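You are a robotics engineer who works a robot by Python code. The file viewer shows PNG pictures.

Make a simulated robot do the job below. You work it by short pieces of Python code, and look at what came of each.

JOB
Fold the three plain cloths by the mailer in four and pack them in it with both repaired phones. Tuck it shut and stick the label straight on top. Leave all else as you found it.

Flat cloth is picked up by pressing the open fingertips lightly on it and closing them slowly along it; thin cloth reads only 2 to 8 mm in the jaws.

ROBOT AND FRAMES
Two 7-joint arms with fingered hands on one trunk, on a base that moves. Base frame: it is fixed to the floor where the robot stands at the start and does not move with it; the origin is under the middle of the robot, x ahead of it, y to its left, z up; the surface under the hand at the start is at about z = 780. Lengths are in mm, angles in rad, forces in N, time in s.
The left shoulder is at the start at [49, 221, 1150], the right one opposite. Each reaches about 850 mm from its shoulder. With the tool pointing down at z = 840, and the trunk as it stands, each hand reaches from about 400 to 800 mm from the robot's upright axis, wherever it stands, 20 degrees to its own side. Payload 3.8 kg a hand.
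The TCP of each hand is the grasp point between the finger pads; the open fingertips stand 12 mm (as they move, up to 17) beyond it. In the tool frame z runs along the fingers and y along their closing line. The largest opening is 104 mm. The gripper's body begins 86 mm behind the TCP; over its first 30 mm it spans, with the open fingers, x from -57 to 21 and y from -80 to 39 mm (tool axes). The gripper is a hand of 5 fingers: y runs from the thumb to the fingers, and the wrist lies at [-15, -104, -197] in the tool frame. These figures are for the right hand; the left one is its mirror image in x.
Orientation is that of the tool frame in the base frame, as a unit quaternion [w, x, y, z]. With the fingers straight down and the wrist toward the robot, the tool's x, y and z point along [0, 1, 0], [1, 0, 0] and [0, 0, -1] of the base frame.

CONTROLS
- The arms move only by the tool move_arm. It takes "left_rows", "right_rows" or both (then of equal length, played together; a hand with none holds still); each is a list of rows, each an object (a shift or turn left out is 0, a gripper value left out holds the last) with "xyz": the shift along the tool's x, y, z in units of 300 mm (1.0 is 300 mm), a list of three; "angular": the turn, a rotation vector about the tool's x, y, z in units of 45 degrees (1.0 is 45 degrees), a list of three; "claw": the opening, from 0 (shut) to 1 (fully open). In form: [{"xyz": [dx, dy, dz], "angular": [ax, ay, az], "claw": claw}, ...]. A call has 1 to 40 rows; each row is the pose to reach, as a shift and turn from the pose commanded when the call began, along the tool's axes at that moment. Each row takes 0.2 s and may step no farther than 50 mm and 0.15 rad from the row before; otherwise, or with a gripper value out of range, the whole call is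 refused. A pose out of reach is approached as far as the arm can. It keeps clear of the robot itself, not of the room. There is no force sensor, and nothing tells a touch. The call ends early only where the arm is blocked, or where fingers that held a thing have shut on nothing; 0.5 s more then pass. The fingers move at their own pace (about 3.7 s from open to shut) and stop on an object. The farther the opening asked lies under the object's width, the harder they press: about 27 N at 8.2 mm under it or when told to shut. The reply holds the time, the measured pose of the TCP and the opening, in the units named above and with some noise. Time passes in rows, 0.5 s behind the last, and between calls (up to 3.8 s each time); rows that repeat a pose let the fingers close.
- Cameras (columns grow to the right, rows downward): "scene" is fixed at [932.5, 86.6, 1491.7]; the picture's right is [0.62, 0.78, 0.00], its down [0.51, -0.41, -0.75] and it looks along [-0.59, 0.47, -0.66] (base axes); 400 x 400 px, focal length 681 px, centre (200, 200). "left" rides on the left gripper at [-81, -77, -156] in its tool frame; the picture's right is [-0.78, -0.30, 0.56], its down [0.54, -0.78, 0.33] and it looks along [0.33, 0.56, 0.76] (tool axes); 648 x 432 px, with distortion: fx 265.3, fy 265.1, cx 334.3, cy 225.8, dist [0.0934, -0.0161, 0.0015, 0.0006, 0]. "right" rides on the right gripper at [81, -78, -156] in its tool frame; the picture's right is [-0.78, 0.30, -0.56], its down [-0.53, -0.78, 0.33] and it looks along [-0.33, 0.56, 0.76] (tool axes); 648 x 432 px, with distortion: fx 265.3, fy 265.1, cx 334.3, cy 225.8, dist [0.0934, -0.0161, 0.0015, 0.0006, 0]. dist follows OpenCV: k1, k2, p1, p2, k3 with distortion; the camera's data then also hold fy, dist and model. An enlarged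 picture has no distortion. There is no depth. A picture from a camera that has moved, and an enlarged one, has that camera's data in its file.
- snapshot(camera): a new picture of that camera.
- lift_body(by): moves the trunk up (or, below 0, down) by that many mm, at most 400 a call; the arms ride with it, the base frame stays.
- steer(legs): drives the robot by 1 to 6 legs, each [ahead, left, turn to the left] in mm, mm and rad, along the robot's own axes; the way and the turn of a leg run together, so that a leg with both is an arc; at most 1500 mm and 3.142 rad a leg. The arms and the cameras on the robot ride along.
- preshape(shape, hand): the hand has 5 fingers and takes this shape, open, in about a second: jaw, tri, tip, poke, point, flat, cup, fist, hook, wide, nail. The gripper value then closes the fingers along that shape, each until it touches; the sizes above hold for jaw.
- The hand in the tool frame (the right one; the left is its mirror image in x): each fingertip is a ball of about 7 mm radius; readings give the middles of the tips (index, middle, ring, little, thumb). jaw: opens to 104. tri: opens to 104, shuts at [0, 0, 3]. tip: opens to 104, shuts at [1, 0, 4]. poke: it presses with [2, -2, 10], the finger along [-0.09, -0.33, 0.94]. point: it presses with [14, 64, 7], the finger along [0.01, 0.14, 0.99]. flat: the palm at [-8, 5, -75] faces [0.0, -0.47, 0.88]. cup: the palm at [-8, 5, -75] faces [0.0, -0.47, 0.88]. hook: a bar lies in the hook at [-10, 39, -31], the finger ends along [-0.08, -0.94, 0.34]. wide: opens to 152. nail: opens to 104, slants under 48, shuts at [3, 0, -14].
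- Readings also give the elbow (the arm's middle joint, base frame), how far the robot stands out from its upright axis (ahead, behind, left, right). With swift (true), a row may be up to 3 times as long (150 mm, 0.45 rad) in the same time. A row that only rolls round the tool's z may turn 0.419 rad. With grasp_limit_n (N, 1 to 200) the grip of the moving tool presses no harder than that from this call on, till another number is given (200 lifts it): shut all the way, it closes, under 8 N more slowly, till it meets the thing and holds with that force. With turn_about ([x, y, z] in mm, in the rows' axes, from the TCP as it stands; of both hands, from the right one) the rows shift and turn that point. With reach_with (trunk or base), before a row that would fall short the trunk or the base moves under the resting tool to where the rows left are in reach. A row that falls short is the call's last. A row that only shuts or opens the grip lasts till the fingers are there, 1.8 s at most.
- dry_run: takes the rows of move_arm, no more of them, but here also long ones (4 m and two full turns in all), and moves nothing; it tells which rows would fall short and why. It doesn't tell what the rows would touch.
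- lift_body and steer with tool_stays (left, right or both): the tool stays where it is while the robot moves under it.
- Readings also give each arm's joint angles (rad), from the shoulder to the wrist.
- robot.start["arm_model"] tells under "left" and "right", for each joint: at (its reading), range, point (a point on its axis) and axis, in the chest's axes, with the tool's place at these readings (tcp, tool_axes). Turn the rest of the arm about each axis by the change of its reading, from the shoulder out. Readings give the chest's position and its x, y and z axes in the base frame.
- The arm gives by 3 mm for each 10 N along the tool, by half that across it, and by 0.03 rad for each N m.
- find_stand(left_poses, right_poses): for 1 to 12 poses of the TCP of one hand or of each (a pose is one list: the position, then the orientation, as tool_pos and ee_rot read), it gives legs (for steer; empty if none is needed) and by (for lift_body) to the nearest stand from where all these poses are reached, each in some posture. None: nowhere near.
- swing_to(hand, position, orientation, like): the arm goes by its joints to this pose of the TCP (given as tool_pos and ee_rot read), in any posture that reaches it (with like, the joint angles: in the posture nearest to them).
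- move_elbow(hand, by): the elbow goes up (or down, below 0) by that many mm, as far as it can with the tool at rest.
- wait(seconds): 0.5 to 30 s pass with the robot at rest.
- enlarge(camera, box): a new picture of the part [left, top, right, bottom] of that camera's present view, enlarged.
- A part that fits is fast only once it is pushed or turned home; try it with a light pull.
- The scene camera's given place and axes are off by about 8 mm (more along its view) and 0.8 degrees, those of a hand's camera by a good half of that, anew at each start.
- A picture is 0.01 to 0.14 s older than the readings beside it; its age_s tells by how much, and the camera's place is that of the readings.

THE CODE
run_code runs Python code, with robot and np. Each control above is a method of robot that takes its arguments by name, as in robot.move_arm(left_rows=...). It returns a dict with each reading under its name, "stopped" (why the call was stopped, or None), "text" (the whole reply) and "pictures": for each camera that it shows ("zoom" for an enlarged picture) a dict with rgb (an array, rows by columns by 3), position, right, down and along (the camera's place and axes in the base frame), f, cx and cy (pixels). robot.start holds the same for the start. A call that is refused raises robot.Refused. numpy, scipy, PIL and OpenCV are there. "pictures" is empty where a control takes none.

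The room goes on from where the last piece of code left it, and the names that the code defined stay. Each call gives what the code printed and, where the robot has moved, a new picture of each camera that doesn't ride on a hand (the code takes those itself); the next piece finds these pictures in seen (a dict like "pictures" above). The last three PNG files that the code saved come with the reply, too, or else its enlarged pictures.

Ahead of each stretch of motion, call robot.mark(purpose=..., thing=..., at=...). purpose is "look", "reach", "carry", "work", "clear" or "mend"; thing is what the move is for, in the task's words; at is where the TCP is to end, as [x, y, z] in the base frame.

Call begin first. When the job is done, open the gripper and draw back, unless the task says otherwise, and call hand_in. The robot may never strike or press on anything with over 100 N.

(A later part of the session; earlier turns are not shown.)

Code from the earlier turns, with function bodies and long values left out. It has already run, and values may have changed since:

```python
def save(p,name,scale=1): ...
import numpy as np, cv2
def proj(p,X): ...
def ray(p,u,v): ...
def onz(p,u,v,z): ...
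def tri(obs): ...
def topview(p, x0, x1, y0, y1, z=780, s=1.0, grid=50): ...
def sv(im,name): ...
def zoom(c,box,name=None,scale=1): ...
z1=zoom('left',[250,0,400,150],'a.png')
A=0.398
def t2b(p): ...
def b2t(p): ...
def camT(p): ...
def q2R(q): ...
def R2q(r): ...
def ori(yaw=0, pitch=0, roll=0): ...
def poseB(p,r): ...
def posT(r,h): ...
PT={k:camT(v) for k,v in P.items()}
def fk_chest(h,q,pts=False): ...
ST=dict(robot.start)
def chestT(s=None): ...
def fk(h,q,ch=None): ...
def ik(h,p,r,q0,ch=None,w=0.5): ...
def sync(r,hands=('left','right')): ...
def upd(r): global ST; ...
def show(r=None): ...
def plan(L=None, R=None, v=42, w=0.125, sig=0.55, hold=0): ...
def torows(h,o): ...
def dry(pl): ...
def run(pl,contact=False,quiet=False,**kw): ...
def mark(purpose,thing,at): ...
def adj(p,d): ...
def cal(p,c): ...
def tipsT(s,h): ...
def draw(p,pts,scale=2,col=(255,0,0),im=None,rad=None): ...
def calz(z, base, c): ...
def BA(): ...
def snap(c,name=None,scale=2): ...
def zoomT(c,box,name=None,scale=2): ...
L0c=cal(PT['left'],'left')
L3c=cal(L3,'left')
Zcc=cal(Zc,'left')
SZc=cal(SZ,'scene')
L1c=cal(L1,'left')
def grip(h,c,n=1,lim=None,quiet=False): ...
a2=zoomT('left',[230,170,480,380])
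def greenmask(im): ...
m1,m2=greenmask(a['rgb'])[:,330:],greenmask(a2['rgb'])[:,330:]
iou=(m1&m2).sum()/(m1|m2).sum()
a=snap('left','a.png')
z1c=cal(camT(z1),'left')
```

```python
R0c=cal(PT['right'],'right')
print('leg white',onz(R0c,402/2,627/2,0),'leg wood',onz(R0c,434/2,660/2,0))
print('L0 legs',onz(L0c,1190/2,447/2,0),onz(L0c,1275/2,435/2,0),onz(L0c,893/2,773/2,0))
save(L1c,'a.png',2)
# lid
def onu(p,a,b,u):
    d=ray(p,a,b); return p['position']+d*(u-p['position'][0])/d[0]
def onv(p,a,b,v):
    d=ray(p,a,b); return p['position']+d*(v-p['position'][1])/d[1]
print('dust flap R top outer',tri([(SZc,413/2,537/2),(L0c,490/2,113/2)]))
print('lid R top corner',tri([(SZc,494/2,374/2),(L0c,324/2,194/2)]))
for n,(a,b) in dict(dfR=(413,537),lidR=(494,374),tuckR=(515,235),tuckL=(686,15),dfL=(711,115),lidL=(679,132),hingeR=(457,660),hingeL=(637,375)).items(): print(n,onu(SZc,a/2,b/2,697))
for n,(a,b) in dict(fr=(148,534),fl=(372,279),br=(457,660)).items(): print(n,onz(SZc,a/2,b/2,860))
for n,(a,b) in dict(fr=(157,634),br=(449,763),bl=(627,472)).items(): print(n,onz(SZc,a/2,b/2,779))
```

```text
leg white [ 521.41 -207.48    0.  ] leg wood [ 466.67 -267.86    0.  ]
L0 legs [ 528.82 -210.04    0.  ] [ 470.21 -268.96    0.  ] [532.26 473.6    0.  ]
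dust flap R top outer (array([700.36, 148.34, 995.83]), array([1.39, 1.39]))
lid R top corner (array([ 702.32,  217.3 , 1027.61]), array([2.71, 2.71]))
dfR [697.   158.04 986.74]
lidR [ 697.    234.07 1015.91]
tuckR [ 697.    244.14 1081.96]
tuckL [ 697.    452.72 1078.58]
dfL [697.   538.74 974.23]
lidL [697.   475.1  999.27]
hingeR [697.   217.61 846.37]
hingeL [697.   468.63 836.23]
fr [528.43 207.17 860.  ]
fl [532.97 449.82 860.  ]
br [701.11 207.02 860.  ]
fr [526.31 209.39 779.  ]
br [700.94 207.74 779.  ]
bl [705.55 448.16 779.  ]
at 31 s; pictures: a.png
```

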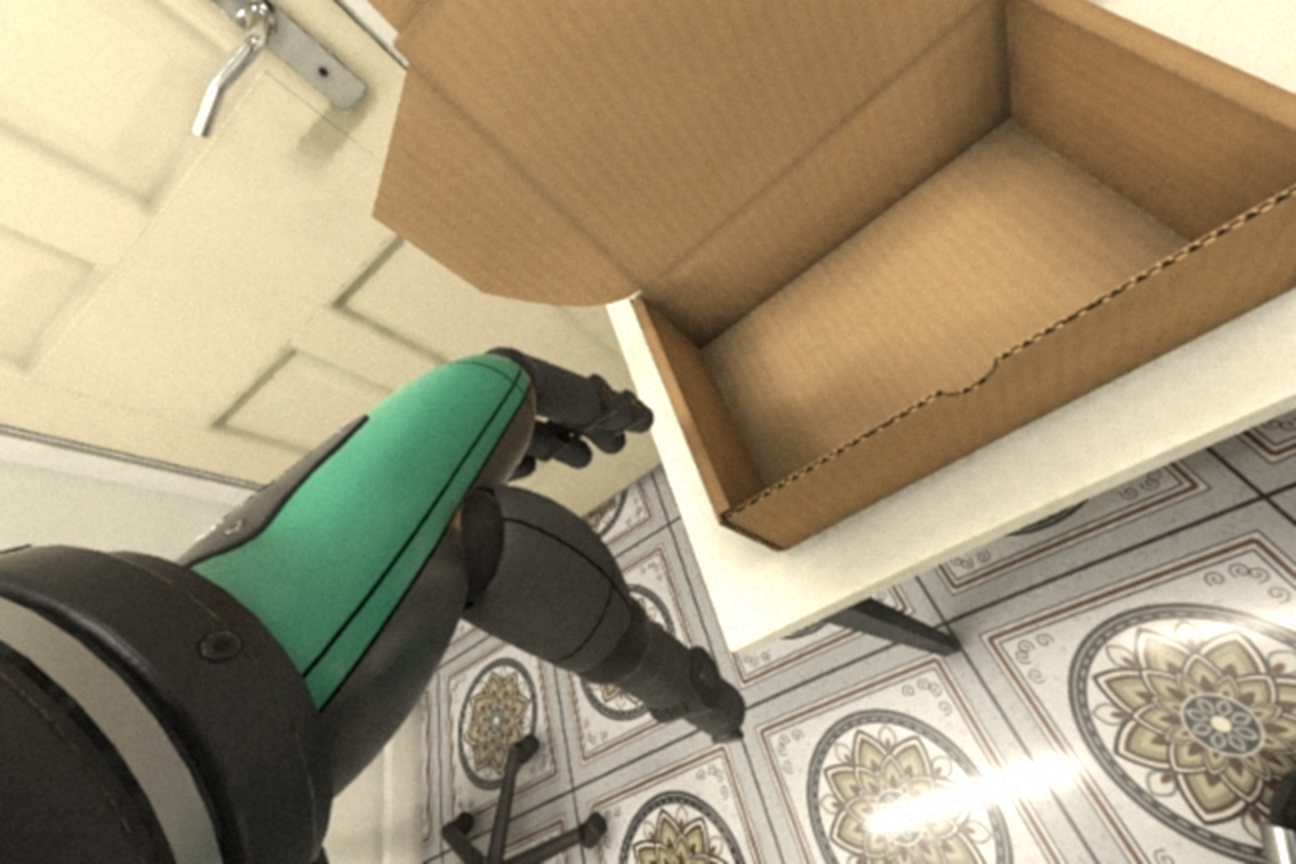

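```python
ch=chestT(); ch2=(ch[0]+[88,63,0],ch[1])
def chk(h,poses,ch=None,q=None):
    q=np.array(ST[h+'_joint angles']) if q is None else q
    for p,o in poses:
        q,e1,e2=ik(h,np.array(p,float),o,q,ch); J=fk(h,q,ch)[2]
        print(h,np.round(p),'err',round(e1,1),round(e2,3),'q',np.round(q,2),'elb',np.round(J[3]),'wr',np.round(J[5]))
    return q
chk('right',[([760,60,900],ori(55,5)),([806,113,790],ori(65,5)),([620,-30,1130],ori(30,45)),([720,-140,930],ori(20,10)),([590,-140,795],ori(20,0)),([650,-130,790],ori(90,0)),([650,120,790],ori(90,0))],ch2)
chk('left',[([540,170,950],ori(-30,0)),([620,20,880],ori(0,0,-60)),([620,120,1060],ori(-20,30)),([720,120,930],ori(-20,10)),([590,120,795],ori(-20,0)),([620,330,800],ori(0,0))],ch2)
```

```text
right [760  60 900] err 0.0 0.0 q [ 0.93  0.34 -0.64  1.55  0.95 -1.3  -0.29] elb [ 447. -220.  971.] wr [ 703.  -48. 1087.]
right [806 113 790] err 0.0 0.0 q [ 1.01  0.07 -0.69  0.93  1.04 -1.07 -0.76] elb [ 469. -141.  980.] wr [768.  -3. 977.]
right [ 620  -30 1130] err 22.3 0.104 q [ 0.6  -0.14  0.13  2.48  0.6  -1.71 -0.25] elb [ 386. -102.  904.] wr [ 479. -165. 1214.]
right [ 720 -140  930] err 0.0 0.0 q [ 0.48  0.07  0.15  2.05  0.38 -1.64 -0.34] elb [ 355. -162.  886.] wr [ 596. -201. 1106.]
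right [ 590 -140  795] err 0.0 0.0 q [-0.06  0.01  0.17  2.28  0.34 -1.5  -0.43] elb [ 200. -144.  858.] wr [ 497. -190.  992.]
right [ 650 -130  790] err 0.0 0.0 q [ 0.47  0.23  0.07  1.6   0.9  -1.91 -1.38] elb [ 351. -208.  892.] wr [ 665. -234.  987.]
right [650 120 790] err 0.0 0.0 q [ 0.53 -0.14 -0.31  1.53  0.6  -1.68 -1.09] elb [366. -88. 895.] wr [665.  16. 987.]
left [540 170 950] err 10.8 0.056 q [ 1.81  1.08 -1.66  2.48  1.12 -1.16  0.98] elb [ 394.  548. 1163.] wr [ 479.  230. 1152.]
left [620  20 880] err 0.0 0.0 q [ 0.71  0.78 -1.12  2.12  0.29 -0.55  1.84] elb [364. 491. 967.] wr [515. 198. 966.]
left [ 620  120 1060] err 10.4 0.039 q [ 1.74  0.92 -1.45  2.48  0.61 -1.29  1.35] elb [ 431.  519. 1161.] wr [ 461.  192. 1187.]
left [720 120 930] err 0.0 0.0 q [ 1.6   0.75 -1.58  1.99  0.75 -1.06  1.11] elb [ 463.  482. 1125.] wr [ 596.  181. 1106.]
left [590 120 795] err 0.0 0.0 q [ 1.36  0.77 -1.76  2.19  0.47 -1.16  1.34] elb [ 446.  486. 1067.] wr [497. 170. 992.]
left [620 330 800] err 0.0 0.0 q [ 1.38  1.34 -1.75  2.24  0.53 -0.95  1.28] elb [ 319.  582. 1115.] wr [516. 345. 997.]
at 31 s; pictures: none, as the robot has not moved
```

```python
def base():
    b=ST['robot x, y, heading']; return b2t([b[0],b[1],0])[:2], b[2]-A
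def goto(u,v,th=0.0,**kw):
    b,h=base(); d=np.array([u,v])-b; dt=th-h; m=h+dt/2
    s=np.sinc(dt/2/np.pi)
    leg=[float((d[0]*np.cos(m)+d[1]*np.sin(m))/s),float((-d[0]*np.sin(m)+d[1]*np.cos(m))/s),float(dt if abs(dt)>0.012 else 0)]
    r=robot.steer(legs=[leg],**kw); upd(r); sync(r); show(); return r
pl=plan(L=[([617,331,885],ori(0),None),([520,200,950],ori(-25),0.6)],R=[([570,-230,975],ori(8),0.9),([640,-100,940],ori(40,5),0.6)],v=[30,42])
dry(pl)
mark('clear','repaired phone (green)',[520,200,950])
r=run(pl,quiet=True)
mark('reach','plain cloth (orange)',[713,-62,940])
r=goto(165,60)
pl=plan(R=[([745,50,910],ori(55,5),0.5),([790,100,850],ori(62,5),0.42)],v=35)
dry(pl)
mark('reach','plain cloth (orange)',[790,100,850])
r=run(pl)
R5=snap('right','a.png'); Z5=zoomT('right',[250,120,430,300],'b.png'); L5=snap('left','c.png')
```

```text
dry 10 rows: every row is in reach
left fingertips at the last pose, as now bent (base frame): [[454.0, 377.0, 947.0], [452.0, 394.0, 946.0], [451.0, 410.0, 950.0], [453.0, 426.0, 965.0], [351.0, 388.0, 947.0]]
right fingertips at the last pose, as now bent (base frame): [[649.0, 209.0, 943.0], [665.0, 202.0, 942.0], [680.0, 195.0, 946.0], [692.0, 184.0, 965.0], [601.0, 103.0, 933.0]]
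left p [592.4 237.2 950.8] y [ 0.91 -0.42  0.  ] z [ 0. -0. -1.] gap 60.7 q [ 1.32  1.35 -1.18  2.38  1.14 -1.1   0.66] elb [ 306.  558. 1127.]
right p [713.1 -62.9 940.8] y [0.76 0.64 0.09] z [ 0.07  0.06 -1.  ] gap 61.4 q [ 0.83  0.63 -0.52  1.88  0.96 -1.36  0.01] elb [ 391. -324.  979.]
t 35.0 base [162.3  57.1] -0.002 chest [ 176.   58. 1156.] bow 7.8 [-228.0, 228.0] stopped None
dry 8 rows: every row is in reach
right fingertips at the last pose, as now bent (base frame): [[687.0, 437.0, 850.0], [704.0, 436.0, 850.0], [720.0, 435.0, 854.0], [734.0, 430.0, 864.0], [686.0, 360.0, 844.0]]
left p [592.8 237.4 950.6] y [ 0.91 -0.42  0.  ] z [ 0. -0. -1.] gap 60.7 q [ 1.32  1.35 -1.18  2.38  1.14 -1.1   0.66] elb [ 306.  558. 1127.]
right p [789.9 100.7 849.7] y [0.47 0.88 0.09] z [ 0.04  0.08 -1.  ] gap 44.4 q [ 1.08  0.12 -0.76  1.08  1.03 -1.12 -0.54] elb [ 464. -179.  996.]
t 37.1 base [162.3  57.1] -0.002 chest [ 176.   58. 1156.] bow 7.9 [-228.0, 228.0] stopped None
at 37 s; pictures: scene, a.png, b.png, c.png
```

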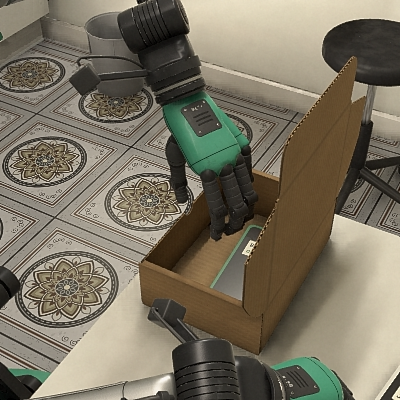

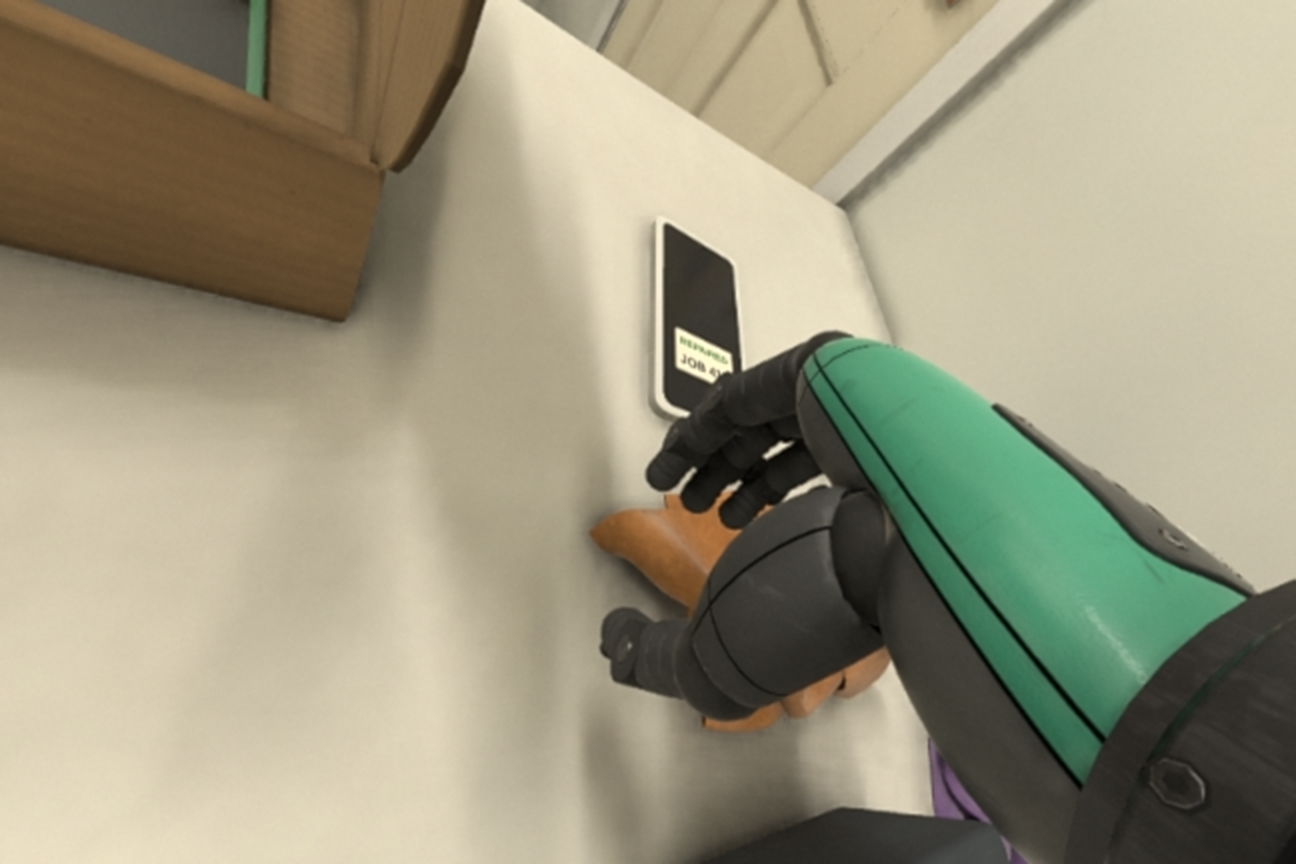

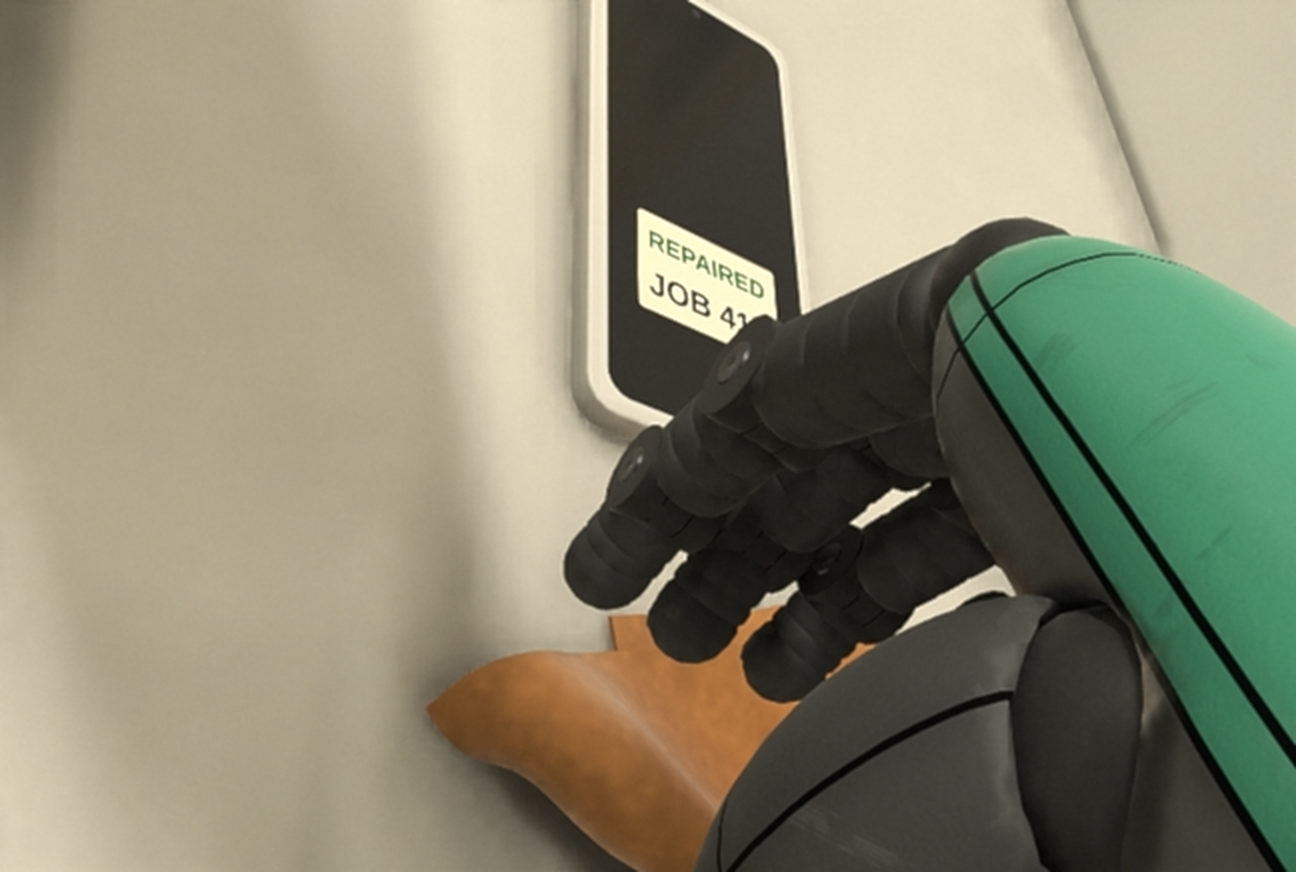

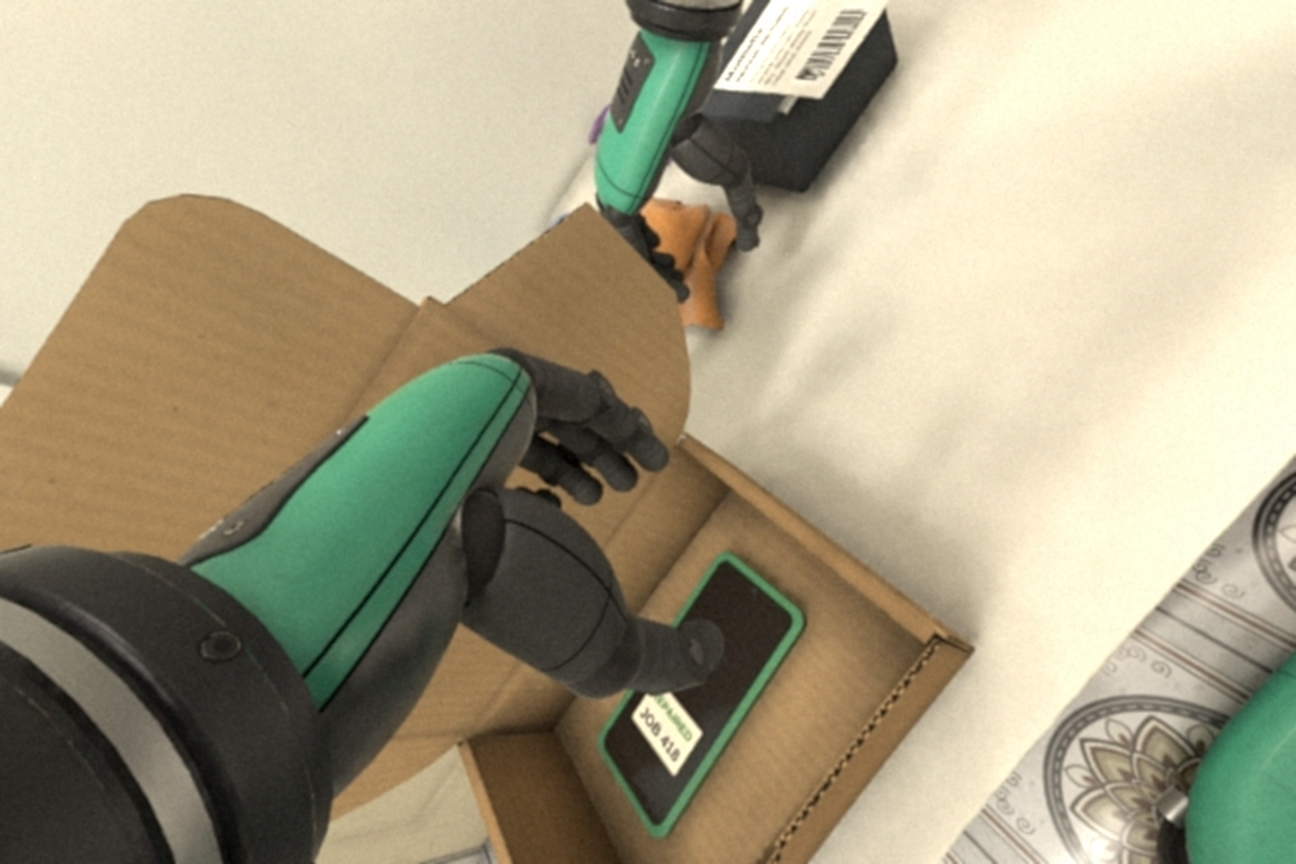

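```python
Z5l=zoomT('left',[310,90,410,180],'c.png')
print('corner',tri([(Z5,426/2,710/2),(Zcc,403/2,849/2),(z1c,360,404)]),tri([(Z5,426/2,710/2),(L5,724/2,329/2)]))
print('corner2',tri([(Z5,610/2,616/2),(Zcc,375/2,755/2),(z1c,291,411)]))
sv(topview(Z5,760,900,50,190,786,6,grid=10),'a.png')
sv(topview(Zcc,760,900,50,190,786,6,grid=10),'b.png')
```

```text
corner (array([795.27, 120.47, 786.57]), array([5.85, 1.67, 4.29])) (array([792.08, 121.32, 788.5 ]), array([6.13, 6.13]))
corner2 (array([841.26, 141.9 , 786.36]), array([5.96, 2.62, 3.53]))
at 37 s; pictures: c.png, a.png, b.png
```

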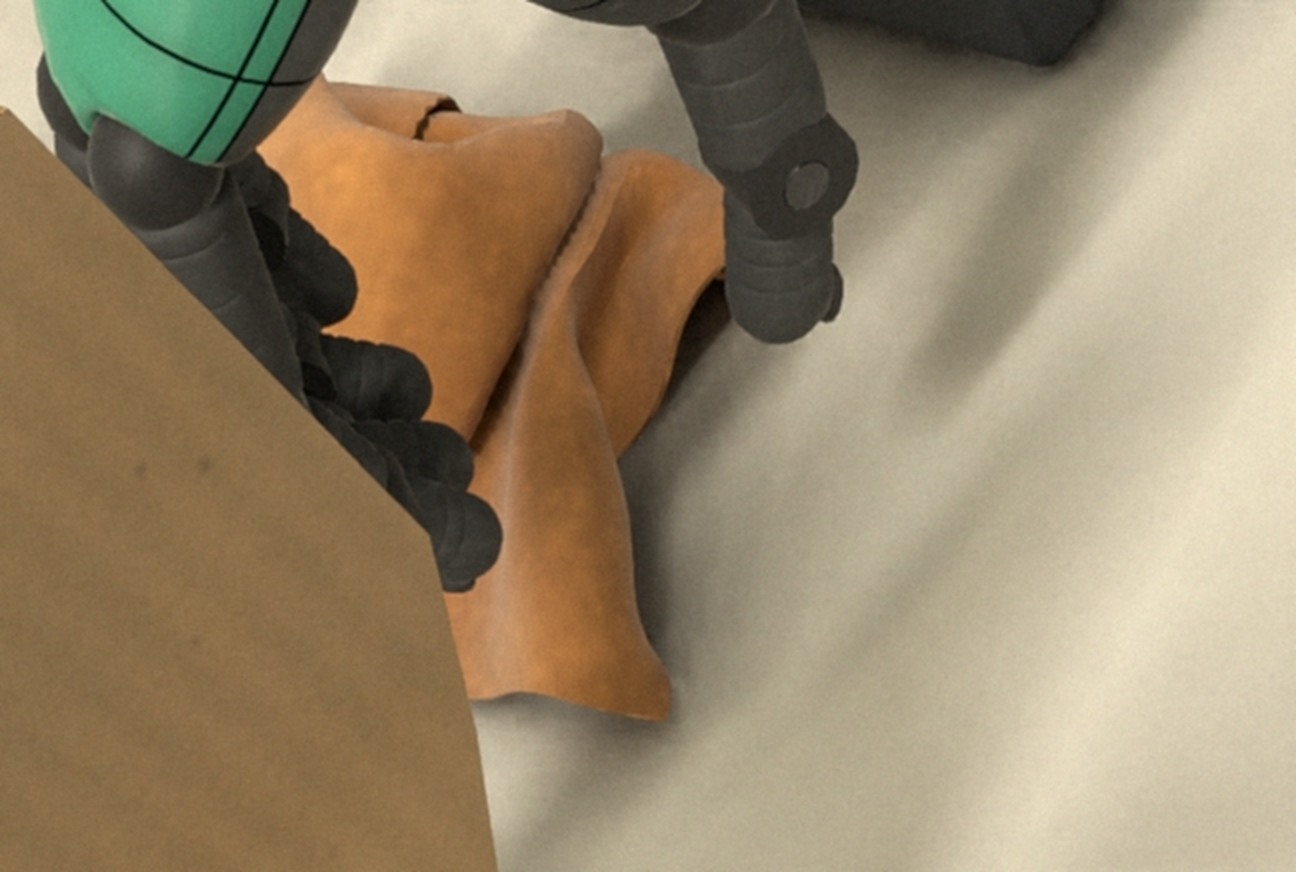

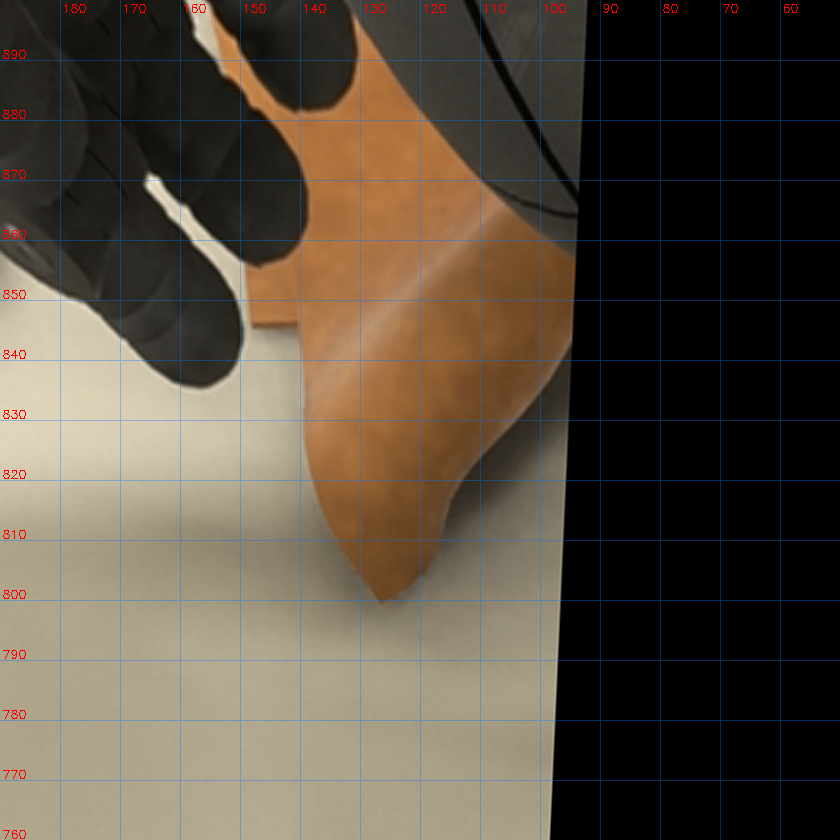

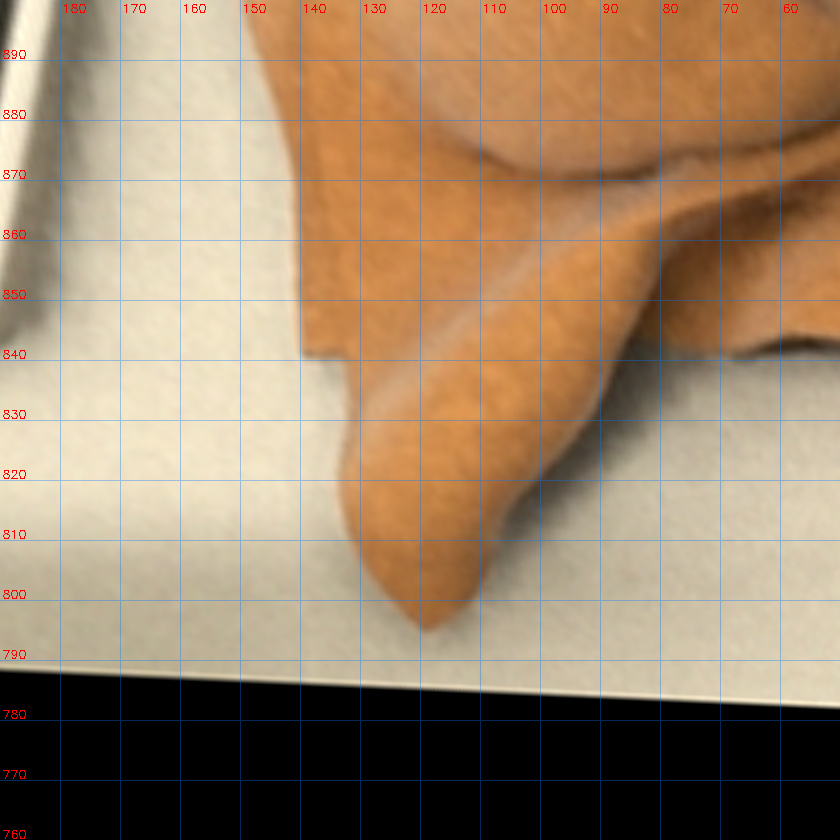

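```python
pl=plan(R=[([812,125,812],ori(74,0),0.42),([812,125,789],None,None)],v=[25,12])
dry(pl)
mark('reach','plain cloth (orange)',[812,125,789])
r=run(pl,contact=True); print(r['right_fingertips'])
Z6=zoomT('right',[260,170,420,340],'a.png'); Z6l=zoomT('left',[310,90,410,180],'b.png')
```

```text
dry 6 rows: right hand would fall short: row 4, 5, 6 (row 4: the arm is stretched; short by 7.0 mm and 0.017 rad; the last pose is in reach with the trunk moved by -100.0 mm; with reach_with the robot looks for a place from which the rows are in reach)
right fingertips at the last pose, as now bent (base frame): [[691.0, 458.0, 786.0], [708.0, 460.0, 786.0], [724.0, 463.0, 790.0], [738.0, 467.0, 802.0], [704.0, 400.0, 786.0]]
right off by [-2.5 -2.3 19.9] 0.019
!! time_s: 38.4
left_tool_pos: [454.7, 448.3, 950.6]
left_ee_rot: [0.001, 0.72, 0.694, 0.0]
left_finger_gap: 60.7
left_shape: jaw
left_fingertips: [[-5.9, 38.3, 4.0], [11.1, 38.2, 4.1], [26.7, 39.7, -0.3], [41.3, 37.1, -10.6], [-0.3, -39.5, 2.7]]
left_joint angles: [1.325, 1.347, -1.183, 2.375, 1.145, -1.105, 0.658]
left_elbow: [66.0, 633.2, 1126.8]
right_tool_pos: [698.7, 426.9, 808.9]
right_ee_rot: [0.002, -0.051, 0.999, 0.004]
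right_finger_gap: 44.4
right_shape: jaw
right_fingertips: [[6.4, 29.4, 4.0], [-11.6, 29.0, 3.8], [-27.0, 30.5, 0.3], [-41.4, 32.0, -11.9], [0.8, -30.3, 2.8]]
right_joint
left p [592.9 237.  950.6] y [ 0.91 -0.42  0.  ] z [ 0. -0. -1.] gap 60.7 q [ 1.32  1.35 -1.18  2.38  1.14 -1.1   0.66] elb [ 306.  558. 1127.]
right p [809.5 122.7 808.9] y [0.29 0.96 0.01] z [ 0.01  0.01 -1.  ] gap 44.4 q [ 1.33 -0.18 -0.73  0.32  1.17 -1.08 -1.06] elb [ 487.  -91. 1066.]
t 38.4 base [162.2  57. ] -0.002 chest [ 176.   58. 1156.] bow 7.9 [-228.0, 228.0] stopped None
[[6.4, 29.4, 4.0], [-11.6, 29.0, 3.8], [-27.0, 30.5, 0.3], [-41.4, 32.0, -11.9], [0.8, -30.3, 2.8]]
at 38 s; pictures: scene, a.png, b.png
```

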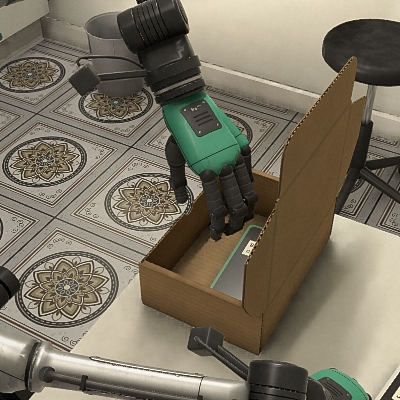

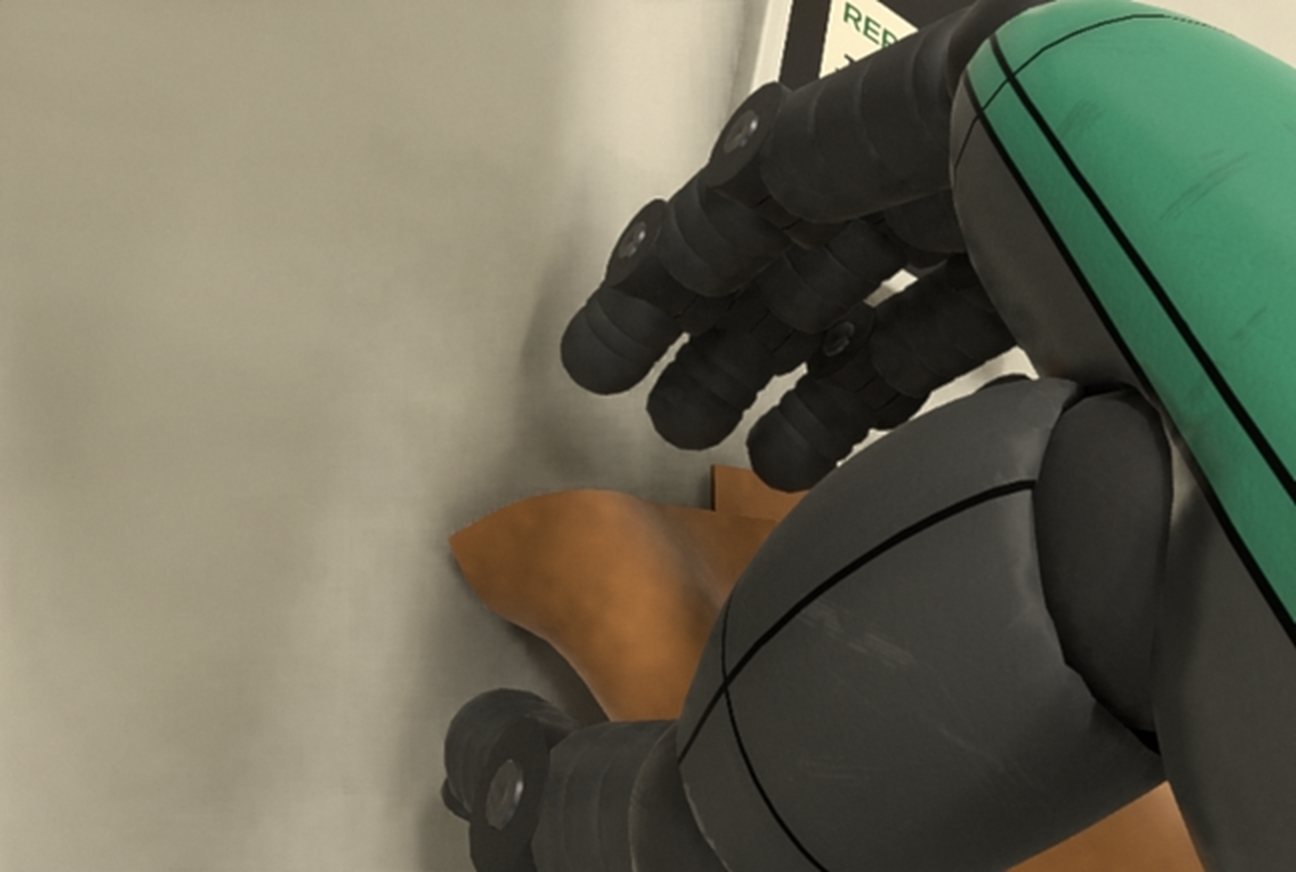

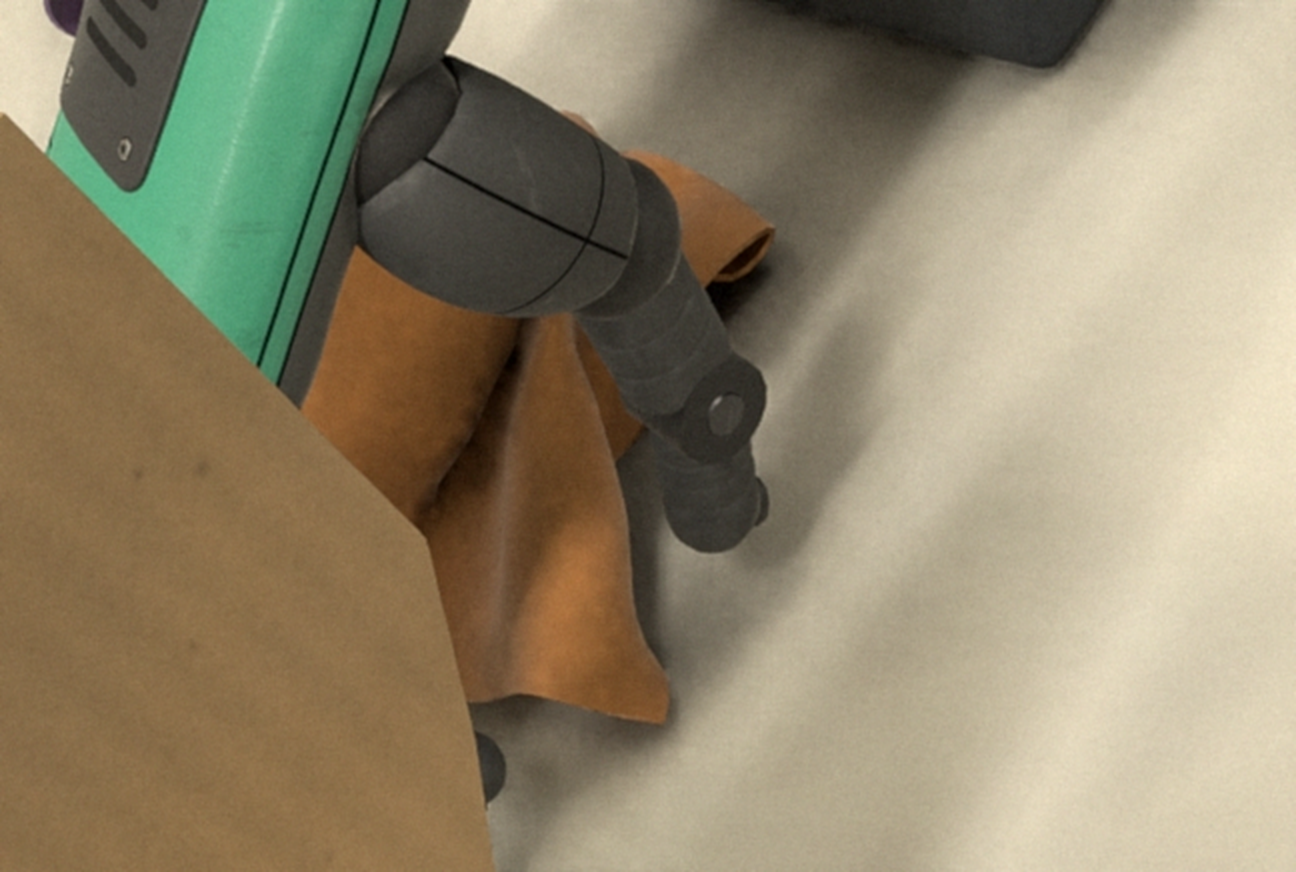

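```python
def dry(pl,quiet=False):
    n=len(list(pl.values())[0])
    r=robot.dry_run(**{h+'_rows':torows(h,o[:40]) for h,o in pl.items()}); t=r['text'].split('\nleft fingertips')[0].split('\nright fingertips')[0]
    ok='every row is in reach' in t
    if not(ok and quiet): print('dry',n,'rows:',t[:700])
    return ok
def go(pl,**kw):
    if not dry(pl,True): raise Exception('not in reach')
    return run(pl,**kw)
def lift(by,**kw):
    r=robot.lift_body(by=by,**kw); upd(r); sync(r); show(); return r
lift(-55,tool_stays='right')
r=go(plan(R=[([811,124,800],ori(74,0),0.42),([811,124,789],None,None)],v=[12,8]),contact=True); print(r['right_fingertips'])
Z6=zoomT('right',[260,170,420,340],'a.png')
```

```text
left p [593.4 237.2 896. ] y [ 0.91 -0.42  0.  ] z [ 0. -0. -1.] gap 60.7 q [ 0.92  1.32 -0.67  2.45  1.12 -1.22  0.63] elb [ 313.  557. 1036.]
right p [810.1 122.4 809. ] y [0.29 0.96 0.01] z [ 0.01  0.01 -1.  ] gap 44.4 q [ 1.3  -0.01 -0.76  0.84  1.09 -1.25 -0.76] elb [ 504. -139.  972.]
t 40.0 base [162.2  57.1] -0.002 chest [ 198.   58. 1097.] bow 12.1 [-173.0, 283.0] stopped None
right off by [0.1 1.3 5. ] 0.009
left p [592.3 237.2 895.8] y [ 0.91 -0.42  0.  ] z [ 0. -0. -1.] gap 60.7 q [ 0.92  1.32 -0.67  2.45  1.12 -1.21  0.63] elb [ 313.  557. 1038.]
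right p [811.1 125.3 794. ] y [0.27 0.96 0.01] z [ 0.    0.01 -1.  ] gap 44.8 q [ 1.32 -0.03 -0.82  0.74  1.17 -1.2  -0.82] elb [ 506. -134.  981.]
t 41.2 base [162.3  57.1] -0.002 chest [ 196.   58. 1099.] bow 11.9 [-173.0, 283.0] stopped None
[[5.7, 27.9, 3.4], [-10.7, 27.9, 4.1], [-27.0, 30.5, 0.3], [-42.3, 30.8, -12.3], [-0.3, -30.1, 2.4]]
at 41 s; pictures: scene, a.png
```

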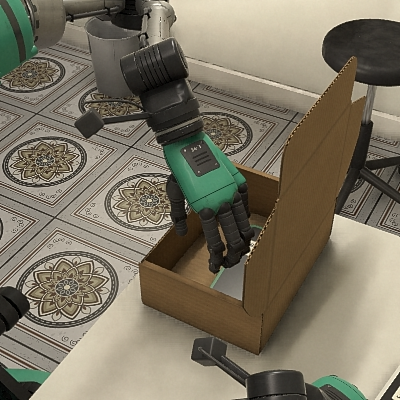

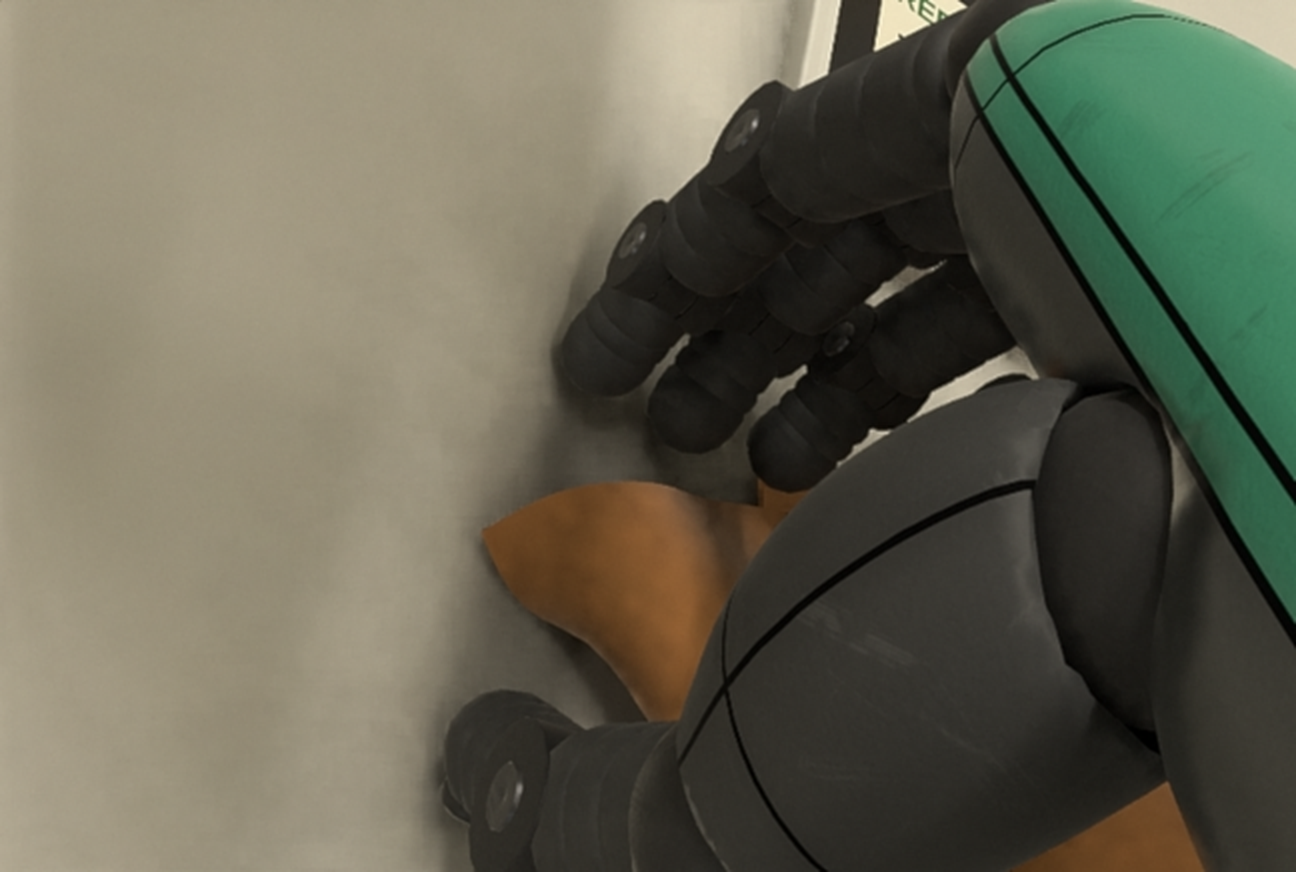

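```python
r=run(plan(R=[([814,123,792.5],None,0.36,1),(None,None,0.0,6)],sig=0.3),contact=True); print(r['right_fingertips'])
Z6=zoomT('right',[260,170,420,340],'a.png')
mark('carry','plain cloth (orange)',[800,110,850])
r=go(plan(R=[([808,118,815],None,None),([790,95,870],ori(68,4),None)],v=[14,28])); print(r['right_fingertips'])
Z7=zoomT('right',[230,150,430,370],'b.png'); Z7l=zoomT('left',[260,0,460,180],'c.png')
```

```text
left p [592.6 237.4 895.8] y [ 0.91 -0.42  0.  ] z [ 0. -0. -1.] gap 60.7 q [ 0.92  1.32 -0.67  2.45  1.12 -1.21  0.63] elb [ 312.  558. 1037.]
right p [813.3 124.3 793.6] y [0.27 0.96 0.  ] z [-0.  0. -1.] gap 4.8 q [ 1.34 -0.04 -0.82  0.71  1.18 -1.2  -0.83] elb [ 507. -130.  985.]
t 43.8 base [162.3  57.1] -0.002 chest [ 196.   58. 1098.] bow 11.9 [-173.0, 283.0] stopped None
[[4.4, 6.7, 2.6], [-10.9, 6.9, 3.0], [-27.6, 5.2, 0.2], [-42.7, 5.6, -12.1], [-1.1, 2.9, -2.6]]
left p [593.  237.4 895.6] y [ 0.91 -0.42  0.  ] z [ 0. -0. -1.] gap 60.7 q [ 0.92  1.32 -0.67  2.45  1.12 -1.21  0.63] elb [ 312.  558. 1037.]
right p [790.1  95.5 869.4] y [0.37 0.93 0.07] z [ 0.03  0.06 -1.  ] gap 2.6 q [ 1.28  0.2  -0.81  1.21  1.18 -1.28 -0.5 ] elb [ 501. -200.  968.]
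t 45.7 base [162.3  57.1] -0.002 chest [ 197.   58. 1097.] bow 12.0 [-173.0, 283.0] stopped None
[[5.9, 6.4, 2.7], [-10.2, 9.5, 4.7], [-26.8, 3.0, -0.6], [-43.1, 5.4, -12.1], [-1.7, 4.5, -2.6]]
at 46 s; pictures: scene, a.png, b.png, c.png
```

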